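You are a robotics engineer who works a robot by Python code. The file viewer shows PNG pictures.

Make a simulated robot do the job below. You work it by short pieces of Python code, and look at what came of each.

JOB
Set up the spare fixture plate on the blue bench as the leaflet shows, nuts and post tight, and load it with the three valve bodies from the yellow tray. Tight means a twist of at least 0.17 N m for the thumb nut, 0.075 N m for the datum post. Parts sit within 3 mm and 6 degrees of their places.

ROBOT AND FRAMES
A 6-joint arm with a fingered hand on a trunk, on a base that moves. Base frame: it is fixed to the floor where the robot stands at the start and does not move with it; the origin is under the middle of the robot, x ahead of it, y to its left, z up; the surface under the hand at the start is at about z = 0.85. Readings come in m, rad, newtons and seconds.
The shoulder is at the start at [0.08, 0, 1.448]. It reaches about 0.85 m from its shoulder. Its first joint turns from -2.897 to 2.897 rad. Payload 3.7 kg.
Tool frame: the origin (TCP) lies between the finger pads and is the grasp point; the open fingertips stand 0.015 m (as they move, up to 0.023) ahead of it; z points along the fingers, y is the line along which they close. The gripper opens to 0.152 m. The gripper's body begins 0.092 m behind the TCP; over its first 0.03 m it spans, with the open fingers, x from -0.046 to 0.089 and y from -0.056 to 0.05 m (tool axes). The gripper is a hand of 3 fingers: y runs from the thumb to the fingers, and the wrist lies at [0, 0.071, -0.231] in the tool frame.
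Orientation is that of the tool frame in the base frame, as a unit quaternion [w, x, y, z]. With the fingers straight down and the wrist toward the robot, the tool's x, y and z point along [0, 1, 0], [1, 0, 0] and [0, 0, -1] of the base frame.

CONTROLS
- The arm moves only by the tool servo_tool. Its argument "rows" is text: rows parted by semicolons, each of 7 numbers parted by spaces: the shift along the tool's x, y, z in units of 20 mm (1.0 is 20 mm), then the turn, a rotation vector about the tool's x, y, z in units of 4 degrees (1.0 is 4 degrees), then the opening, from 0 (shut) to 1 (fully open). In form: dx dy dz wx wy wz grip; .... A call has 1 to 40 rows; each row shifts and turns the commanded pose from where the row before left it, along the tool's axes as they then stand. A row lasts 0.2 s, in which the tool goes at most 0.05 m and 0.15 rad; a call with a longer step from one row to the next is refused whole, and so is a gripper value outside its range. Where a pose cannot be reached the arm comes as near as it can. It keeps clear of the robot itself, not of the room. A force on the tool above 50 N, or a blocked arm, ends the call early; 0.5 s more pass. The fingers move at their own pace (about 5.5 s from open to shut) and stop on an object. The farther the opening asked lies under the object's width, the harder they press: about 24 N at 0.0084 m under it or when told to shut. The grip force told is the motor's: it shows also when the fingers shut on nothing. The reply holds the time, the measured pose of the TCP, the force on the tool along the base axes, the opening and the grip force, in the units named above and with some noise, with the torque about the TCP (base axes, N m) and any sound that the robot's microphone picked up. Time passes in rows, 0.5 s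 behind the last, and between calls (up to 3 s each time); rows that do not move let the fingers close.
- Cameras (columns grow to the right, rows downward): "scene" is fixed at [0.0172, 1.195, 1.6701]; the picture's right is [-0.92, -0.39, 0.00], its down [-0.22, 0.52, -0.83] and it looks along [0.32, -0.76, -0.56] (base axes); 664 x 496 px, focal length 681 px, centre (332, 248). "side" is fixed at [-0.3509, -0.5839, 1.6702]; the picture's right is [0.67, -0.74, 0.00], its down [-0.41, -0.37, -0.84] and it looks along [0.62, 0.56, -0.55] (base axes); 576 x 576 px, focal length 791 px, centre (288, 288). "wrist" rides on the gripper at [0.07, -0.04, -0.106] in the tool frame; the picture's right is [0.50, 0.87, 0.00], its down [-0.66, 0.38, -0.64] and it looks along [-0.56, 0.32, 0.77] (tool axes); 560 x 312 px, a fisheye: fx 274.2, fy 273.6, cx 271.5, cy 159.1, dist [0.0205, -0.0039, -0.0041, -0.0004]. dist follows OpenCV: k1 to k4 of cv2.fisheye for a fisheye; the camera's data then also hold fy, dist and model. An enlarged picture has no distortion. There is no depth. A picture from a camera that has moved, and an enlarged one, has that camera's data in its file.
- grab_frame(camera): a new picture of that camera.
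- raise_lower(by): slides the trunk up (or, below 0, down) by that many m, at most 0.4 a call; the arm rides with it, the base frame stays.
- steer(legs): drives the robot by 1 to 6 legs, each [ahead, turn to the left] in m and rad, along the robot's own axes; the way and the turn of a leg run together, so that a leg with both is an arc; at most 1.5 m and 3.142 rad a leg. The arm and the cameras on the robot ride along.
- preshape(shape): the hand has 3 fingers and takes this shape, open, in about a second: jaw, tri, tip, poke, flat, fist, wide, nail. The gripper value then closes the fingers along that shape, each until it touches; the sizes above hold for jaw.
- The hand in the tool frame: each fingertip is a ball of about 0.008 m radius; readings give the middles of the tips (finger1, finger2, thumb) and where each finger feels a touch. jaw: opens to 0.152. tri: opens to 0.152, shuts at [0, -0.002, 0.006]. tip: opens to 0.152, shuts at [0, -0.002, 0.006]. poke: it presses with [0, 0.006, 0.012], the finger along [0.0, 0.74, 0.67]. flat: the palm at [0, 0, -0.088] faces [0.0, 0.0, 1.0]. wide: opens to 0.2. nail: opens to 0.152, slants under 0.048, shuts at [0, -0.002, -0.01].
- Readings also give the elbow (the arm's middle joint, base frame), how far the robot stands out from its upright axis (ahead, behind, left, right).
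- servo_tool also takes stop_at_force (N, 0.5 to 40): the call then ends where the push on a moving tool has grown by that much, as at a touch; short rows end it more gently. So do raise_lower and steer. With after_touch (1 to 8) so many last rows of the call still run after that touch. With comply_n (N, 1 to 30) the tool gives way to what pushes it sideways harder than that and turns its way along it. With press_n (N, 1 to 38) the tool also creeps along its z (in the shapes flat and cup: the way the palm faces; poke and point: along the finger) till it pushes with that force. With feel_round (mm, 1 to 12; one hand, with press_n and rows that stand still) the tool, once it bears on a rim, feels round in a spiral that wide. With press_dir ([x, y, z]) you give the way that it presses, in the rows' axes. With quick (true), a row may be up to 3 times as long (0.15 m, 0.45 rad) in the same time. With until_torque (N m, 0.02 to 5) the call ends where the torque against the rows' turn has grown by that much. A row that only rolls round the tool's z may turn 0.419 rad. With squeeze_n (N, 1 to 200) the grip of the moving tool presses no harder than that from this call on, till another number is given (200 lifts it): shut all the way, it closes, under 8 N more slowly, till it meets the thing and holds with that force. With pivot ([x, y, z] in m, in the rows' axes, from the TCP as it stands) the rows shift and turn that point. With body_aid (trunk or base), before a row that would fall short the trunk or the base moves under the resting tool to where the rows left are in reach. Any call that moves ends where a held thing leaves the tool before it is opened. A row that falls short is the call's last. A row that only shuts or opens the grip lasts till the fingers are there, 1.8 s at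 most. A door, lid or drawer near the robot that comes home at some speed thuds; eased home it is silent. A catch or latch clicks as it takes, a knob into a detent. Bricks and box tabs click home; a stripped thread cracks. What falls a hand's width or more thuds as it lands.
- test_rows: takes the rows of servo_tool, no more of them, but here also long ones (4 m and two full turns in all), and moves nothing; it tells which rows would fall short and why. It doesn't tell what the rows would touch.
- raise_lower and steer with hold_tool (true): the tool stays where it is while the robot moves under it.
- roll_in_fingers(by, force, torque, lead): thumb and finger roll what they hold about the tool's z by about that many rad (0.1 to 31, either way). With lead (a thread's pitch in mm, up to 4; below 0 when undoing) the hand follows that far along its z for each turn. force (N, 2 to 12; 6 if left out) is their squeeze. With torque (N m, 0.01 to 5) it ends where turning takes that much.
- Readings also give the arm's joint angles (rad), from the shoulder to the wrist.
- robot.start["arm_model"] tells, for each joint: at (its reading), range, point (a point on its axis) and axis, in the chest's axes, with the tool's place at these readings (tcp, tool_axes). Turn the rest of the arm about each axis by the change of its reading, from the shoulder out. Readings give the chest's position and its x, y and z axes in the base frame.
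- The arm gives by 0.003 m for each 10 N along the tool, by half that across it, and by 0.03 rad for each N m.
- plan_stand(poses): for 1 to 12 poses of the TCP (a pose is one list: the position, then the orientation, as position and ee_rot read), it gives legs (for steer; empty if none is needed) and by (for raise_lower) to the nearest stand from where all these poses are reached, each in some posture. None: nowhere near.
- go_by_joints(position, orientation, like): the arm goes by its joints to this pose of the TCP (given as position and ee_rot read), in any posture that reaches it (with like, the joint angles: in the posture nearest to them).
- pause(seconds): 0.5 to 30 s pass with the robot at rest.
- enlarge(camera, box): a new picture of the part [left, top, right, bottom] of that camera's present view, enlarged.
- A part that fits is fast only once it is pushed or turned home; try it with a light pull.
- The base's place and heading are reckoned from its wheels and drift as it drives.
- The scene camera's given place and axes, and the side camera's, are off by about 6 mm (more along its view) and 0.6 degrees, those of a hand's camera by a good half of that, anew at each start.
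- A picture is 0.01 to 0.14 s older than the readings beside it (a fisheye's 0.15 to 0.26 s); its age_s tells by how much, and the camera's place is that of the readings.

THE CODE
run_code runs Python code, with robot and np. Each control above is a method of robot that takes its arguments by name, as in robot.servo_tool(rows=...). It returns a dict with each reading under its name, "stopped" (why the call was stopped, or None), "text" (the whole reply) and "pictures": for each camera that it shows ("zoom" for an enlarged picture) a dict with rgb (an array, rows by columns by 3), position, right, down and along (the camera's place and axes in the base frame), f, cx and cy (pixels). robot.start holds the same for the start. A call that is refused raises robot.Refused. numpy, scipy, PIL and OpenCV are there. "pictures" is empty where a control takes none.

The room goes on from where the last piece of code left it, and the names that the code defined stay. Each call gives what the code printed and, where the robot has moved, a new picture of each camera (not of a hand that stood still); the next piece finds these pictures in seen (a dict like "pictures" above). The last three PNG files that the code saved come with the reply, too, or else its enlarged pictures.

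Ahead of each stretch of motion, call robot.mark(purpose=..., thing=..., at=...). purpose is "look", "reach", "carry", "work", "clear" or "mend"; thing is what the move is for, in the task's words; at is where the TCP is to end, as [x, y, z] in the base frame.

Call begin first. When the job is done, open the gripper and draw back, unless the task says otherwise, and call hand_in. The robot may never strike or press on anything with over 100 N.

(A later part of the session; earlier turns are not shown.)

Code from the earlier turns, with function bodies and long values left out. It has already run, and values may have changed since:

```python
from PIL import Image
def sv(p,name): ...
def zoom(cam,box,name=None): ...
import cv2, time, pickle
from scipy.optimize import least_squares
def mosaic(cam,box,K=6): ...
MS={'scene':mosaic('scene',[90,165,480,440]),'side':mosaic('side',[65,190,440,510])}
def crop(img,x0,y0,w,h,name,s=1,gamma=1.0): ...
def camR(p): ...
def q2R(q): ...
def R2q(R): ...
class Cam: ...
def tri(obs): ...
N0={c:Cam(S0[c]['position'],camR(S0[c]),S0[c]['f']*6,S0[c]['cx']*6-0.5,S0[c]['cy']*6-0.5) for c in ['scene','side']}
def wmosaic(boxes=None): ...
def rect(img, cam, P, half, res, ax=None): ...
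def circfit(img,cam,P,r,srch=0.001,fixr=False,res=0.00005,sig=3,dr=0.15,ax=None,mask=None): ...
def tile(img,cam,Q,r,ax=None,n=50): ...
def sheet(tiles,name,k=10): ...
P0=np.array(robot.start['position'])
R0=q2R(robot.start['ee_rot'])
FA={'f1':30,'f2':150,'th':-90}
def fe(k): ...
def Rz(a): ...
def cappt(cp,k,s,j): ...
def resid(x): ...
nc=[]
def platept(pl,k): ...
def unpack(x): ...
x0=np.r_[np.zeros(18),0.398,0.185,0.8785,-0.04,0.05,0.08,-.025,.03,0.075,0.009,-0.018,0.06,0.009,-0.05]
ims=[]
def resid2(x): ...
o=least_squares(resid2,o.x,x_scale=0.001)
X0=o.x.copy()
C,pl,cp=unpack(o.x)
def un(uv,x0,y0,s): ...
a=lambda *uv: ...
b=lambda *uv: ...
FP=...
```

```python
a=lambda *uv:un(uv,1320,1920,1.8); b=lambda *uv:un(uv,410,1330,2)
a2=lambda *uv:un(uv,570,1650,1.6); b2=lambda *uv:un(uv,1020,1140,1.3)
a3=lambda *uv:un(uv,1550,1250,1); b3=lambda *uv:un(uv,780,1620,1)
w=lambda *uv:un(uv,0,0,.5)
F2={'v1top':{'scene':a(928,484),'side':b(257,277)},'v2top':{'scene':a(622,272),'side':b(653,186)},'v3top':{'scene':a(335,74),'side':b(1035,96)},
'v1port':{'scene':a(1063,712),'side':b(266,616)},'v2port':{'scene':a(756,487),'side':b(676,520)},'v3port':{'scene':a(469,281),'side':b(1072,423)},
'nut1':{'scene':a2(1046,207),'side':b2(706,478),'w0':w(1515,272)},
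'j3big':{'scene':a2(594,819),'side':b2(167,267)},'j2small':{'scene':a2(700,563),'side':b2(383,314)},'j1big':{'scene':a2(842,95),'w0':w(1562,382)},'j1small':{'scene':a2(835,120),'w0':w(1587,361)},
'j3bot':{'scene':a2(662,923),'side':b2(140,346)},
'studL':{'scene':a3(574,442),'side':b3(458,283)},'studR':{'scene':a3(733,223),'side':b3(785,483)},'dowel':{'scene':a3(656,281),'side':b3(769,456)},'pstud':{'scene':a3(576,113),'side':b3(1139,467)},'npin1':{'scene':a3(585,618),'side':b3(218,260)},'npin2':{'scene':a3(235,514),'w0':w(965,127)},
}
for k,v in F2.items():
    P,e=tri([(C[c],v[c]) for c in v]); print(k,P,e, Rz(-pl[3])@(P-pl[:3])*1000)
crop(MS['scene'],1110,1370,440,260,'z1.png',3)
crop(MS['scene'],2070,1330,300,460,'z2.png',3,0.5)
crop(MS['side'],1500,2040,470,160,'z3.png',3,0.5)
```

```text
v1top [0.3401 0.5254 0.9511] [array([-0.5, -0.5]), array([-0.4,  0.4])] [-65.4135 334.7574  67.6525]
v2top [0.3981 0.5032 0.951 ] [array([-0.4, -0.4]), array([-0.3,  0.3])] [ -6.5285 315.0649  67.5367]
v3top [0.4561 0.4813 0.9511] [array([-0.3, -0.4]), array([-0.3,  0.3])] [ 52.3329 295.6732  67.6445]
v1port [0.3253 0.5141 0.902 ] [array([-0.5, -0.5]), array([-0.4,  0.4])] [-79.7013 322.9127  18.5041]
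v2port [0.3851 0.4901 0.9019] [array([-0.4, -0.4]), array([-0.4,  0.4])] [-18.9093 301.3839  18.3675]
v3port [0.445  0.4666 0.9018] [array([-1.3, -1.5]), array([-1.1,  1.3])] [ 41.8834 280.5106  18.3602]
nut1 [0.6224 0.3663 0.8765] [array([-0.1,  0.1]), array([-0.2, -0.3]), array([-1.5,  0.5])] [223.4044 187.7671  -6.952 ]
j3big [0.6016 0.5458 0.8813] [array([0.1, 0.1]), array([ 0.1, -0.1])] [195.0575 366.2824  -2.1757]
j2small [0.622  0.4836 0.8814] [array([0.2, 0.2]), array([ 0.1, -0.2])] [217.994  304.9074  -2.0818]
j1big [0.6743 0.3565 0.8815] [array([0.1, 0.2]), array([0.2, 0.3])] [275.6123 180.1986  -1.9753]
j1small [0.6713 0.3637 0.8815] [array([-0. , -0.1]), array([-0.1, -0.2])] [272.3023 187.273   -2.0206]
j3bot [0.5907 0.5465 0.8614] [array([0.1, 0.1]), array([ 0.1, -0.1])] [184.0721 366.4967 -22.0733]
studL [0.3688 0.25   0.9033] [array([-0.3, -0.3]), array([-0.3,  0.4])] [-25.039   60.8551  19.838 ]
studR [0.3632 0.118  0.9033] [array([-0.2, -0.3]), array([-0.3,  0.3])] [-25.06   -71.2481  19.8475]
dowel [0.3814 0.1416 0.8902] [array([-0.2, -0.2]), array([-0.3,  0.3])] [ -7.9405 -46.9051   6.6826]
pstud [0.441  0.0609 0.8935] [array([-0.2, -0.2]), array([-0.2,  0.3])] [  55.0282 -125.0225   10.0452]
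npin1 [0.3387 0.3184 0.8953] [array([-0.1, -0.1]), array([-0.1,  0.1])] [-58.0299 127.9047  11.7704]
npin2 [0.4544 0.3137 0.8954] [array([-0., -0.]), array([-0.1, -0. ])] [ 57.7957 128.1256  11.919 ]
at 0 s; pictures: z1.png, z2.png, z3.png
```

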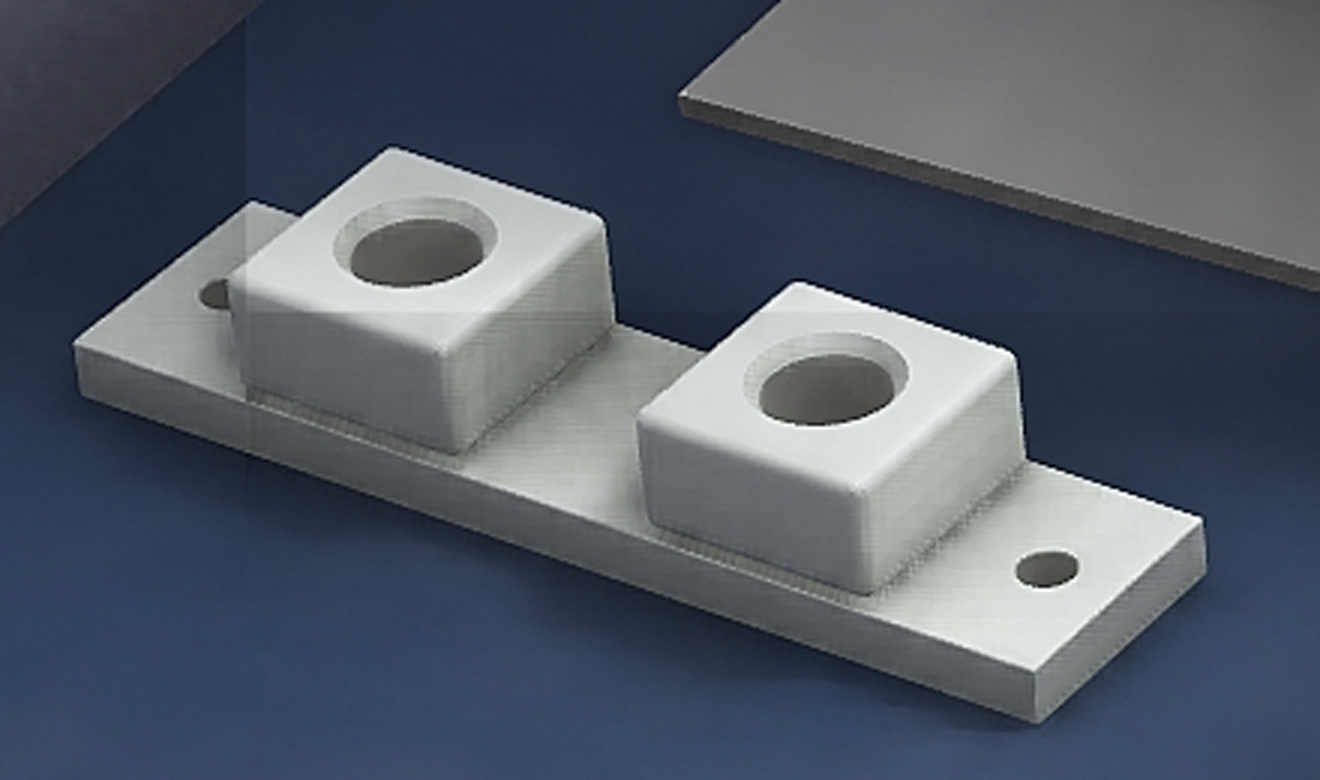

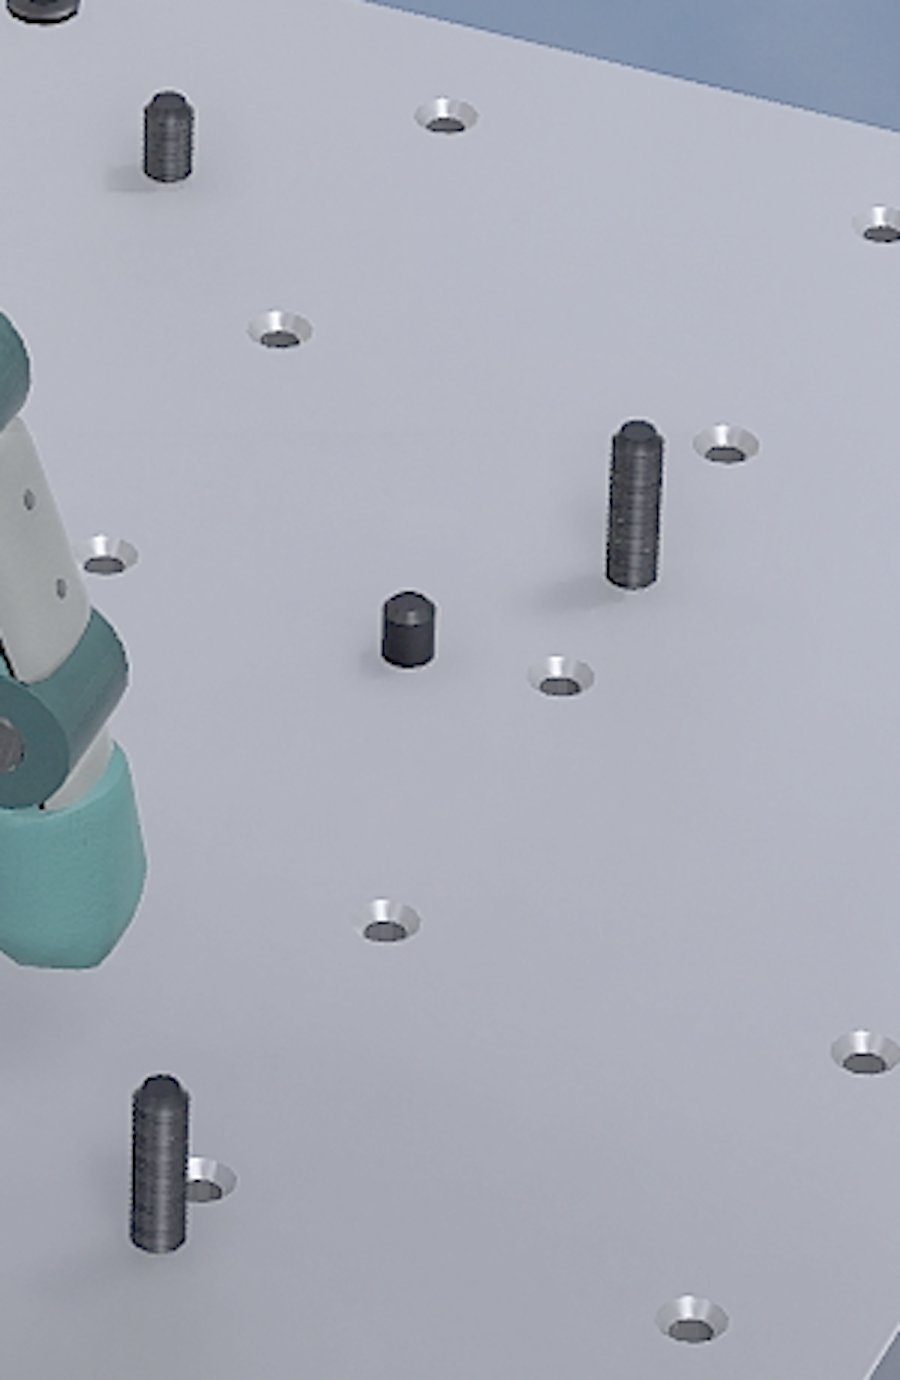

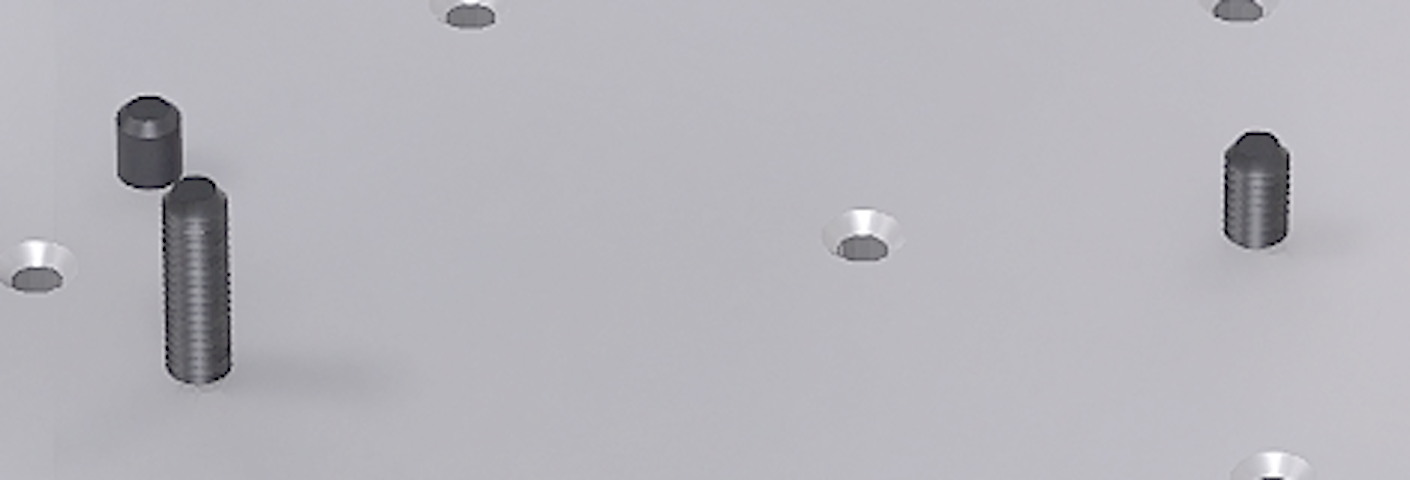

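```python
FREE={k:v for k,v in {**FP,**F2}.items() if k not in('v3port','ch_b2')}
def resid3(x):
    C,pl,cp=unpack(x);r=[]
    for k,v in FREE.items():
        P,_=tri([(C[c],v[c]) for c in v])
        for c in v: r+=list((C[c].proj(P)-v[c])/(1.5 if c=='w0' else 0.5))
    return np.r_[resid2(x),r,(x[20]-0.882)/1e-5]
o=least_squares(resid3,X0,x_scale=0.001); print(o.x*1000,o.cost)
X0=o.x.copy();C,pl,cp=unpack(o.x)
PT={k:tri([(C[c],v[c]) for c in v])[0] for k,v in {**FP,**F2}.items()}
for k in PT: print(k,PT[k])
sc=C['scene'];sd=C['side']
for k,uv,z,r in [('nut1',a2(1046,207),.875,.003),('nut2',a2(547,447),.875,.003),('j1big',a2(842,95),.88,.003),('j1small',a2(835,120),.88,.0022),('j2big',a2(740,545),.88,.003),('j2small',a2(700,563),.88,.0022),('j3big',a2(594,819),.88,.003),('j3small',a2(546,831),.88,.0022),('ch_h1',FP['ch_h1']['scene'],.858,.0033),('ch_h3',un((331,470),2310,1040,2.5),.858,.0033)]:
    Q,rr,s_=circfit(MS['scene'],sc,sc.onz(uv,z),r); print(k,Q,rr*2000); PT[k]=Q
print('j3 corners',[sc.onz(a2(*u),.88) for u in [(513,807),(631,780),(647,840),(526,869),(497,833),(501,855)]])
print('j2 corners',[sc.onz(a2(*u),.88) for u in [(657,553),(756,506),(800,550),(700,599)]])
n=lambda *uv:un(uv,1110,1370,3)
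print('nest',[sc.onz(n(*u),.85) for u in [(80,397),(1038,724),(1208,570)]])
print(tri([(sc,n(1047,569)),(sd,b2(1169,746))]),tri([(sc,n(1201,519)),(sd,b2(1188,790))]),tri([(sc,n(863,488)),(sd,b2(1168,646))]))
print('post',sc.onz(a2(272,786),.86))
print('leaflet foot',sc.onz(n(680,113),.85),sc.onz(a3(252,285),.85),tri([(sc,np.array([229,125])*6),(sd,np.array([375,162])*6)]))
AM=robot.start['arm_model']
JI=[0,1,3,4,5,6]
ap=np.array(AM['point']);aa=np.array(AM['axis']);at=np.array(AM['at']);ar=np.array(AM['range'])
def fk(q,full=False):
    R=np.eye(3);t=np.zeros(3);pts=[];axs=[]
    for i in JI:
        ax=aa[i]/np.linalg.norm(aa[i])
        pts.append(R@ap[i]+t);axs.append(R@ax)
        Ri=cv2.Rodrigues(ax*(q[i]-at[i]))[0]
        t=t+R@(ap[i]-Ri@ap[i]);R=R@Ri
    p=R@np.array(AM['tcp'])+t;Rt=R@np.array(AM['tool_axes']).T
    return (p,Rt,np.array(pts),np.array(axs)) if full else (p,Rt)
RD=np.array([[0,1,0],[1,0,0],[0,0,-1.]])
def RY(deg): return Rz(np.radians(deg))@RD
def ik(P,R,q0,chest=np.array([0,0,1.4474])):
    q=np.array(q0,float)
    for it in range(60):
        p,Rt,pts,axs=fk(q,True)
        e=np.r_[P-chest-p,cv2.Rodrigues(R@Rt.T)[0].ravel()*0.3]
        if np.linalg.norm(e)<1e-5: return q
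        J=np.vstack([np.cross(axs,p-pts).T,axs.T*0.3])
        d=np.linalg.solve(J.T@J+1e-5*np.eye(6),J.T@e); d*=min(1,0.4/np.abs(d).max())
        q[JI]+=d
    return None
print(fk(robot.start['joint angles']))
```

```text
[ -1.392   -1.4066   5.7642  -3.0602   5.7924   3.4914  -0.7816   3.4593   2.2717   5.9255  -1.3594   0.9568  -1.4541  -1.5782  -1.8332  -0.8971
  -2.9141   7.1934 391.2724 188.1081 882.     -42.278   50.      80.     -25.      30.      81.3548   8.7414 -16.9991  69.5037   9.5412 -50.4067] 34.20757574795596
ch_c1 [ 0.2621 -0.1757  0.8578]
ch_c2 [ 0.2595 -0.1201  0.8577]
ch_c3 [ 0.419  -0.1128  0.8578]
ch_c4 [ 0.4214 -0.1685  0.8577]
ch_h1 [ 0.2746 -0.1472  0.858 ]
ch_h2 [ 0.4064 -0.1412  0.858 ]
pinA [ 0.3396 -0.1195  0.912 ]
pinB [ 0.3199 -0.1573  0.9118]
pinC [ 0.3623 -0.1553  0.9119]
pina [ 0.3398 -0.1276  0.9118]
pinb [ 0.3266 -0.1529  0.9118]
pinc [ 0.3552 -0.1517  0.9118]
ch_b2 [ 0.2594 -0.1199  0.85  ]
v1top [0.3401 0.5253 0.9497]
v2top [0.3981 0.5032 0.9496]
v3top [0.4561 0.4814 0.9497]
v1port [0.3253 0.5141 0.9005]
v2port [0.3851 0.49   0.9004]
v3port [0.445  0.4666 0.9004]
nut1 [0.6224 0.3663 0.8751]
j3big [0.6016 0.5459 0.8799]
j2small [0.6219 0.4836 0.88  ]
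j1big [0.6742 0.3565 0.8799]
j1small [0.6712 0.3637 0.8799]
j3bot [0.5906 0.5465 0.86  ]
studL [0.3688 0.25   0.9018]
studR [0.3632 0.118  0.9018]
dowel [0.3814 0.1416 0.8887]
pstud [0.441  0.0609 0.892 ]
npin1 [0.3387 0.3183 0.8938]
npin2 [0.4545 0.3137 0.8939]
nut1 [0.6224 0.3663 0.875 ] 6.643574380700068
nut2 [0.6701 0.463  0.875 ] 6.593666737355298
j1big [0.6743 0.3564 0.88  ] 6.244684038303287
j1small [0.6711 0.3638 0.88  ] 4.6641824803544205
j2big [0.6182 0.4766 0.88  ] 6.245602018745268
j2small [0.6219 0.4837 0.88  ] 4.684330415002268
j3big [0.6015 0.546  0.88  ] 6.272781653451355
j3small [0.6073 0.5516 0.88  ] 4.675210100580872
ch_h1 [ 0.2744 -0.1468  0.858 ] 6.904652312233552
ch_h3 [ 0.3816 -0.1249  0.858 ] 6.8916441839967435
j3 corners [array([0.6161, 0.5488, 0.88  ]), array([0.6012, 0.5354, 0.88  ]), array([0.5902, 0.5467, 0.88  ]), array([0.6052, 0.5606, 0.88  ]), array([0.6149, 0.5552, 0.88  ]), array([0.6111, 0.5594, 0.88  ])]
j2 corners [array([0.6306, 0.4843, 0.88  ]), array([0.6213, 0.4666, 0.88  ]), array([0.6073, 0.4737, 0.88  ]), array([0.6165, 0.4917, 0.88  ])]
nest [array([0.7517, 0.2179, 0.85  ]), array([0.6169, 0.2316, 0.85  ]), array([0.6134, 0.1978, 0.85  ])]
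(array([0.6248, 0.2141, 0.8578]), [array([-0.1, -0.2]), array([-0.1,  0.2])]) (array([0.6134, 0.1985, 0.8576]), [array([0.1, 0.1]), array([ 0.1, -0.1])]) (array([0.6397, 0.2274, 0.8739]), [array([-0.4, -0.5]), array([-0.4,  0.5])])
post [0.6736 0.5446 0.86  ]
leaflet foot [0.7175 0.1382 0.85  ] [0.5277 0.146  0.85  ] (array([0.6747, 0.1402, 1.1158]), [array([0.5, 0.9]), array([ 0.5, -1. ])])
(array([ 0.4702,  0.24  , -0.5249]), array([[ 0.0006,  1.    , -0.0006],
       [ 1.    , -0.0006,  0.    ],
       [ 0.    , -0.0006, -1.    ]]))
at 0 s; pictures: none, as the robot has not moved
```

```python
def PL(x,y,z=0): return pl[:3]+Rz(pl[3])@np.array([x,y,z])/1000
def wrap(a): return (a+np.pi)%(2*np.pi)-np.pi
def margin(q): return min(min(q[i]-ar[i,0],ar[i,1]-q[i]) for i in JI)
qs=np.array(robot.start['joint angles'])
places={'chuck':[.3405,-.144,.895],'plate':PL(-25,-5,45),'nut1':[.622,.366,.875],'j3':[.604,.548,.876],'post':[.674,.545,.97],'nest':[.68,.208,.872],'v1':[.34,.525,.92]}
for dz in (0.03,0,-0.1):
  print('trunk',dz)
  for k,P in places.items():
    s=''
    for sgn in (1,-1):
        q=qs.copy();L=[]
        for y in range(0,181,15):
            q1=ik(np.array(P),RY(sgn*y),q,np.array([0,0,1.4474+dz]))
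            if q1 is None: L.append('  x  ');continue
            q=q1;L.append('%5.2f'%margin(q))
        s=' '.join(L) if sgn==1 else ' '.join(L[:0:-1])+' | '+s
    print('%6s'%k,s)
for y in range(-180,181,30):
    q=qs
    for yy in np.linspace(0,y,8): q=ik(np.array(places['plate']),RY(yy),q)
    print(y,q)
```

```text
trunk 0.03
 chuck  0.59  0.73  0.56  0.39  0.23  0.08 -0.04 -0.15 -0.23 -0.28 -0.30 -0.28 | -0.24 -0.16 -0.06  0.06  0.21  0.36  0.53  0.71  0.64  0.29 -0.11 -0.52 -0.87
 plate -0.87 -0.56 -0.21  0.15  0.48  0.66  0.51  0.35  0.19  0.05 -0.08 -0.19 | -0.28 -0.33 -0.36 -0.35 -0.30 -0.22 -0.12 -0.00  0.14  0.29  0.45  0.61  0.59
  nut1   x     x     x     x     x     x     x     x     x     x     x     x   |   x     x     x     x     x     x     x     x     x     x     x     x     x  
    j3   x     x     x     x     x     x     x     x     x     x     x     x   |   x     x     x     x     x     x     x     x     x     x     x     x     x  
  post   x     x     x     x     x     x     x     x     x     x     x     x   |   x     x     x     x     x     x     x     x     x     x     x     x     x  
  nest   x     x     x     x     x     x     x     x     x     x     x     x   |   x     x     x     x     x     x     x     x     x     x     x     x     x  
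    v1   x     x     x     x     x     x     x     x     x     x     x     x   |   x     x     x     x     x     x     x     x     x     x     x     x     x  
trunk 0
 chuck  0.54  0.64  0.47  0.30  0.14 -0.00 -0.14 -0.25 -0.33 -0.39 -0.41 -0.40 | -0.35 -0.26 -0.15 -0.02  0.12  0.28  0.44  0.61  0.58  0.26 -0.11 -0.49 -0.82
 plate -0.82 -0.53 -0.20  0.13  0.44  0.57  0.42  0.26  0.11 -0.03 -0.17 -0.28 | -0.38 -0.44 -0.47 -0.46 -0.41 -0.32 -0.21 -0.09  0.06  0.21  0.36  0.51  0.54
  nut1   x     x     x     x     x     x     x     x     x     x     x     x   |   x     x     x     x     x     x     x     x     x     x     x     x     x  
    j3   x     x     x     x     x     x     x     x     x     x     x     x   |   x     x     x     x     x     x     x     x     x     x     x     x     x  
  post   x     x     x     x     x     x     x     x     x     x     x     x   |   x     x     x     x     x     x     x     x     x     x     x     x     x  
  nest   x     x     x     x     x     x     x     x     x     x     x     x   |   x     x     x     x     x     x     x     x     x     x     x     x     x  
    v1   x     x   -1.14 -0.69 -0.25  0.20  0.47   x     x     x     x     x   |   x     x     x     x     x     x     x     x     x     x     x     x     x  
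trunk -0.1
 chuck  0.29  0.30  0.16  0.02 -0.13 -0.27 -0.41 -0.54 -0.65 -0.74 -0.78 -0.75 | -0.67 -0.56 -0.43 -0.29 -0.15 -0.00  0.14  0.28  0.30  0.16 -0.12 -0.40 -0.66
 plate -0.65 -0.43 -0.18  0.06  0.29  0.23  0.12 -0.01 -0.15 -0.28 -0.42 -0.55 | -0.67 -0.77 -0.82 -0.79 -0.71 -0.60 -0.47 -0.33 -0.20 -0.06  0.07  0.19  0.29
  nut1   x     x     x     x     x     x     x     x     x     x     x     x   |   x     x     x     x     x     x     x     x     x     x     x     x     x  
    j3   x     x     x     x     x     x     x     x     x     x     x     x   |   x     x     x     x     x     x     x     x     x     x     x     x     x  
  post   x     x     x     x     x     x     x     x     x     x     x     x   |   x     x     x     x     x     x     x     x     x     x     x     x     x  
  nest   x     x     x     x     x     x     x     x     x     x     x     x   |   x     x     x     x     x     x     x     x     x     x     x     x     x  
    v1 -1.41 -1.12 -0.83 -0.53 -0.22  0.10  0.41  0.70  0.65  0.50   x     x   |   x     x     x     x     x     x     x     x     x     x     x     x   -1.41
-180 [-0.7075 -0.0306  0.      1.9341 -0.4417 -1.3577  3.8212]
-150 [-0.5848 -0.0703  0.      1.9764 -0.042  -1.2093  3.2033]
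-120 [-0.4561 -0.0425  0.      1.9468  0.3793 -1.3146  2.5659]
-90 [-0.3779  0.0395  0.      1.8539  0.6404 -1.5888  2.0622]
-60 [-0.3657  0.1439  0.      1.7229  0.7343 -1.8968  1.6471]
-30 [-0.4051  0.2423  0.      1.5868  0.6757 -2.1748  1.2246]
0 [-0.4768  0.3135  0.      1.4812  0.444  -2.3848  0.7096]
30 [-0.5638  0.3423  0.      1.4366  0.0419 -2.4765  0.0637]
60 [-0.6522  0.3223  0.      1.4678 -0.3804 -2.4126 -0.5991]
90 [-0.7278  0.2579  0.      1.5644 -0.6468 -2.2205 -1.1387]
120 [-0.7747  0.1631  0.      1.6974 -0.7353 -1.952  -1.5723]
150 [-0.7734  0.0579  0.      1.832  -0.6695 -1.6463 -1.9818]
180 [-0.7075 -0.0306  0.      1.9341 -0.4417 -1.3577 -2.462 ]
at 0 s; pictures: none, as the robot has not moved
```

```python
p=zoom('scene',[330,160,664,496],'z1.png')
p=zoom('side',[0,276,300,576],'z2.png')
p=zoom('side',[0,0,330,330],'z3.png')
u=lambda *uv:np.array(uv)*6.+2.5
print('edge',sc.onz(u(502,177),.85),sc.onz(u(330,490),.85),sd.onz(u(390,560),.85),sd.onz(u(100,350),.85))
print('leg',sc.onz(u(443,410),.0),sd.onz(u(203,445),0.0))
print('back',sc.onz(u(0,400),.85),sc.onz(u(250,190),.85), sd.onz(u(180,177),.85),sd.onz(u(60,222),.85))
for nm,c,uv in [('scene col L',sc,u(628,225)),('scene col L',sc,u(566,425)),('side col R',sd,u(32,90)),('side col R',sd,u(100,500))]:
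    d=c.ray(uv);print(nm,[c.C+d*(y-c.C[1])/d[1] for y in(-.1,-.05,0,.05,.1)])
for z in (.25,.3,.35): print(z,[sc.onz(u(*k),z) for k in [(416,470),(495,392),(565,410),(440,412)]])
```

```text
edge [ 0.2056 -0.3561  0.85  ] [0.2502 0.6454 0.85  ] [ 0.2093 -0.2488  0.85  ] [0.2307 0.3684 0.85  ]
leg [ 0.2697 -0.3357  0.    ] [0.758  0.7537 0.    ]
back [0.8012 0.6945 0.85  ] [ 0.7539 -0.0562  0.85  ] [0.7816 0.7866 0.85  ] [0.4529 0.8082 0.85  ]
scene col L [array([-0.0847, -0.1   ,  0.9312]), array([-0.0806, -0.05  ,  0.9597]), array([-0.0765,  0.    ,  0.9883]), array([-0.0724,  0.05  ,  1.0168]), array([-0.0684,  0.1   ,  1.0454])]
scene col L [array([-0.0772, -0.1   ,  0.335 ]), array([-0.0734, -0.05  ,  0.3867]), array([-0.0697,  0.    ,  0.4383]), array([-0.0659,  0.05  ,  0.49  ]), array([-0.0621,  0.1   ,  0.5416])]
side col R [array([-0.0754, -0.1   ,  1.4861]), array([-0.0469, -0.05  ,  1.4674]), array([-0.0183,  0.    ,  1.4488]), array([0.0102, 0.05  , 1.4302]), array([0.0388, 0.1   , 1.4116])]
side col R [array([-0.082 , -0.1   ,  1.0873]), array([-0.0541, -0.05  ,  1.0274]), array([-0.0262,  0.    ,  0.9675]), array([0.0016, 0.05  , 0.9077]), array([0.0295, 0.1   , 0.8478])]
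0.25 [array([0.2434, 0.1096, 0.25  ]), array([ 0.115 , -0.2278,  0.25  ]), array([-0.0745, -0.2353,  0.25  ]), array([ 0.2381, -0.0969,  0.25  ])]
0.3 [array([0.2355, 0.1477, 0.3   ]), array([ 0.1117, -0.1778,  0.3   ]), array([-0.0711, -0.185 ,  0.3   ]), array([ 0.2304, -0.0515,  0.3   ])]
0.35 [array([0.2277, 0.1859, 0.35  ]), array([ 0.1084, -0.1277,  0.35  ]), array([-0.0678, -0.1347,  0.35  ]), array([ 0.2227, -0.0061,  0.35  ])]
at 0 s; pictures: z1.png, z2.png, z3.png
```

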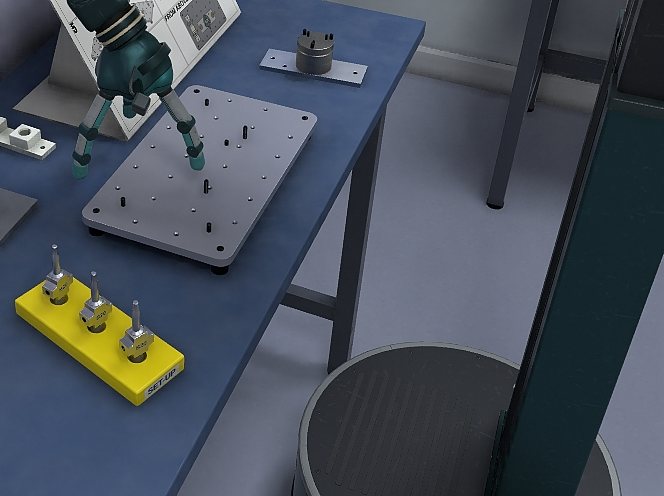

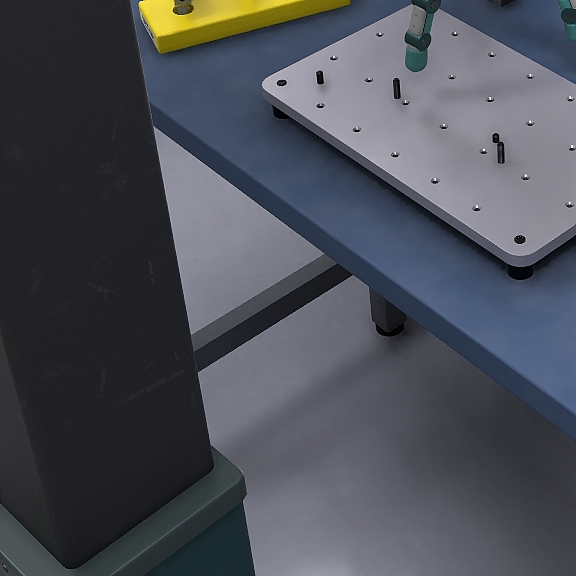

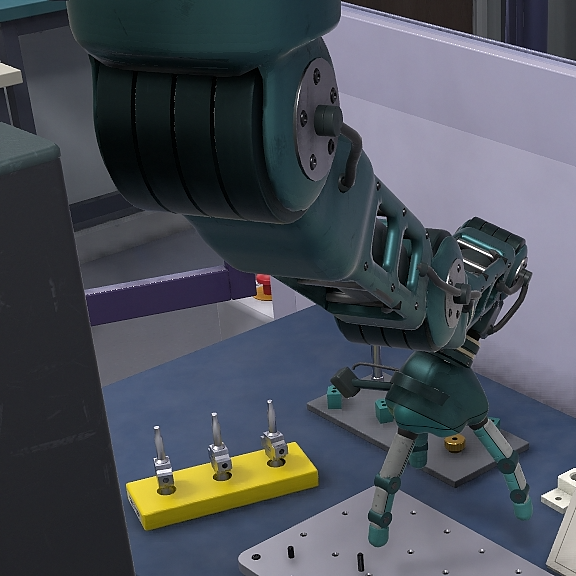

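```python
WT=np.array(AM['tool_axes'])@(ap[5]-np.array(AM['tcp'])); print(WT)
LU=np.linalg.norm(ap[3]-ap[1]);LF=np.linalg.norm(ap[5]-ap[3])
OU=np.arctan2(np.hypot(*(ap[3]-ap[1])[:2]),-(ap[3]-ap[1])[2])-at[1]
OF=np.arctan2(np.hypot(*(ap[5]-ap[3])[:2]),-(ap[5]-ap[3])[2])-at[1]-at[3]
import math
def aik(P,R,S,head=0.):
    W=np.asarray(P)+R@WT-S; d=math.hypot(W[0],W[1]);h=-W[2];L=math.hypot(d,h)
    if L>LU+LF-1e-4 or L<0.1: return None
    al=math.atan2(W[1],W[0]);ln=math.atan2(d,h)
    tu=ln-math.acos((LU*LU+L*L-LF*LF)/(2*LU*L));tf=ln+math.acos((LF*LF+L*L-LU*LU)/(2*LF*L))
    q2=tu-OU;q4=tf-OF-q2;g=q2+q4
    f=np.array([math.sin(g)*math.cos(al),math.sin(g)*math.sin(al),-math.cos(g)]);n=np.array([math.sin(al),-math.cos(al),0])
    a6=R@np.array([0,-.6428,.766]);q6=-math.acos(f@a6)
    m=np.cross(a6,f);m/=np.linalg.norm(m)
    q5=math.atan2(np.cross(n,m)@f,n@m)
    x=-R[:,0];q7=math.atan2(np.cross(m,x)@a6,m@x)
    return np.array([wrap(-(al-head)),q2,0,q4,q5,q6,q7]),d
print(aik(P0,R0,np.array([.08,0,1.4474])),qs)
def mg(P,psi,S):
    r=aik(P,RY(psi),S)
    if r is None: return -1
    q,d=r
    return min(q[5]+2.007,(3.0-abs(q[6])),q[3]-0.42,2.566-q[3],(d-0.16)*4)
CH=PL(-25,-5,0)
def jt(nose): return np.r_[CH[:2]-0.0215*np.array([np.cos(np.radians(nose)),np.sin(np.radians(nose))]),0.947]
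T={'chuck':[([*CH[:2],.93],-205,.035)],'nut1':[([.622,.366,.876],-165,.04),(PL(-25,-71,25),-182,.04)],'nut2':[([.67,.463,.876],-155,.04),(PL(-25,61,25),-200,.04)],
'j1':[([.673,.359,.88],-126.6,.04),(jt(57.6),-182.4,.03)],'j3':[([.603,.548,.88],-77,.04),(jt(177.6),57.6,.03)],'j2':[([.62,.479,.88],182.5,.04),(jt(-62.4),57.6,.03)],
'post':[([.674,.545,.965],150,.05),(PL(55,-125,105),100,.03)],'nest':[([.655,.211,.874],114.2,.04),(PL(-28,128,24),117.6,.03)]}
res=[]
for sx in np.arange(.14,.27,.01):
  for sy in np.arange(.3,.48,.01):
    for sz in (1.479,1.46,1.447):
        S=np.array([sx,sy,sz]);m=[min(mg(np.array(P)+[0,0,dz],psi,S) for dz in (0,hv)) for k in T for P,psi,hv in T[k]]
        res.append((min(m[:-2]),S,np.round(m,2)))
res.sort(key=lambda r:-r[0])
for r in res[:15]: print(r)
```

```text
[ 0.      0.0707 -0.2306]
(array([-0.4799,  0.791 ,  0.    ,  0.6072,  0.337 , -2.0128,  0.5302]), 0.5191245032994722) [-0.48   0.796  0.     0.597  0.335 -2.011  0.527]
(0.06348775778753746, array([0.17 , 0.39 , 1.479]), array([0.24, 0.3 , 0.5 , 0.29, 0.06, 0.19, 0.35, 0.33, 0.11, 0.07, 0.1 , 0.62, 0.39, 0.1 , 0.02]))
(np.float64(0.05363194147688927), array([0.16 , 0.38 , 1.479]), array([ 0.23,  0.27,  0.52,  0.28,  0.07,  0.05,  0.34,  0.19,  0.08,  0.1 ,  0.06,  0.52,  0.43, -0.12,  0.06]))
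(np.float64(0.04662464359483298), array([0.18 , 0.4  , 1.479]), array([ 0.25,  0.33,  0.47,  0.31,  0.06,  0.29,  0.37,  0.42,  0.14,  0.05,  0.13,  0.6 ,  0.36,  0.21, -0.01]))
(np.float64(0.04245136007693251), array([0.17 , 0.4  , 1.479]), array([0.27, 0.33, 0.49, 0.32, 0.09, 0.16, 0.39, 0.35, 0.13, 0.04, 0.12, 0.62, 0.38, 0.05, 0.03]))
(np.float64(0.04215287193961115), array([0.17, 0.39, 1.46]), array([0.24, 0.28, 0.44, 0.27, 0.06, 0.36, 0.35, 0.39, 0.05, 0.06, 0.04, 0.57, 0.37, 0.3 , 0.02]))
(np.float64(0.04202745049313683), array([0.16 , 0.37 , 1.479]), array([ 0.2 ,  0.24,  0.49,  0.25,  0.05,  0.09,  0.3 ,  0.16,  0.06,  0.13,  0.04,  0.48,  0.44, -0.02,  0.06]))
(0.037835700114285054, array([0.17 , 0.38 , 1.479]), array([0.21, 0.27, 0.5 , 0.27, 0.04, 0.22, 0.32, 0.31, 0.09, 0.1 , 0.08, 0.59, 0.41, 0.14, 0.02]))
(np.float64(0.036757438782747176), array([0.18, 0.4 , 1.46]), array([ 0.25,  0.3 ,  0.42,  0.28,  0.06,  0.44,  0.33,  0.36,  0.08,  0.04,  0.07,  0.54,  0.34,  0.38, -0.01]))
(0.03466615809929563, array([0.19 , 0.4  , 1.479]), array([ 0.23,  0.33,  0.45,  0.3 ,  0.03,  0.39,  0.36,  0.4 ,  0.14,  0.05,  0.14,  0.57,  0.34,  0.32, -0.05]))
(0.03466615809929563, array([0.19, 0.4 , 1.46]), array([ 0.23,  0.3 ,  0.4 ,  0.28,  0.03,  0.52,  0.32,  0.34,  0.09,  0.04,  0.09,  0.52,  0.32,  0.46, -0.05]))
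(0.03466615809929563, array([0.19 , 0.4  , 1.447]), array([ 0.23,  0.29,  0.36,  0.26,  0.03,  0.59,  0.27,  0.3 ,  0.05,  0.03,  0.05,  0.48,  0.3 ,  0.54, -0.05]))
(0.03388265344712904, array([0.18 , 0.39 , 1.479]), array([ 0.22,  0.3 ,  0.48,  0.28,  0.03,  0.31,  0.34,  0.42,  0.12,  0.08,  0.11,  0.6 ,  0.37,  0.24, -0.01]))
(0.03388265344712904, array([0.18, 0.39, 1.46]), array([ 0.22,  0.28,  0.42,  0.26,  0.03,  0.45,  0.34,  0.38,  0.06,  0.07,  0.05,  0.54,  0.35,  0.4 , -0.01]))
(np.float64(0.032697319976096484), array([0.17, 0.4 , 1.46]), array([0.27, 0.3 , 0.43, 0.29, 0.09, 0.34, 0.35, 0.38, 0.07, 0.03, 0.06, 0.57, 0.36, 0.28, 0.03]))
(np.float64(0.03171844371254062), array([0.16, 0.39, 1.46]), array([0.26, 0.28, 0.46, 0.28, 0.09, 0.25, 0.37, 0.38, 0.05, 0.06, 0.03, 0.59, 0.39, 0.18, 0.06]))
at 0 s; pictures: none, as the robot has not moved
```

```python
p=zoom('side',[426,330,522,426])
src=np.float32([(204,139),(436,257),(349,454),(122,330),(123,170),(469,350),(439,419),(96,236)])
dst=np.float32([(-100,-80),(100,-80),(100,80),(-100,80),(-150,-30),(150,-30),(150,25),(-150,25)])*4+[720,460]
Hm,_=cv2.findHomography(src,dst.astype(np.float32))
Image.fromarray(cv2.warpPerspective(p['rgb'],Hm,(1440,920),flags=cv2.INTER_CUBIC)).save('z1.png')
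p=zoom('side',[325,275,421,371]); crop(p['rgb'],100,110,350,350,'z2.png',3.5)
p=zoom('side',[480,292,576,388]); crop(p['rgb'],90,150,450,310,'z3.png',3)
```

```text
at 0 s; pictures: z1.png, z2.png, z3.png
```

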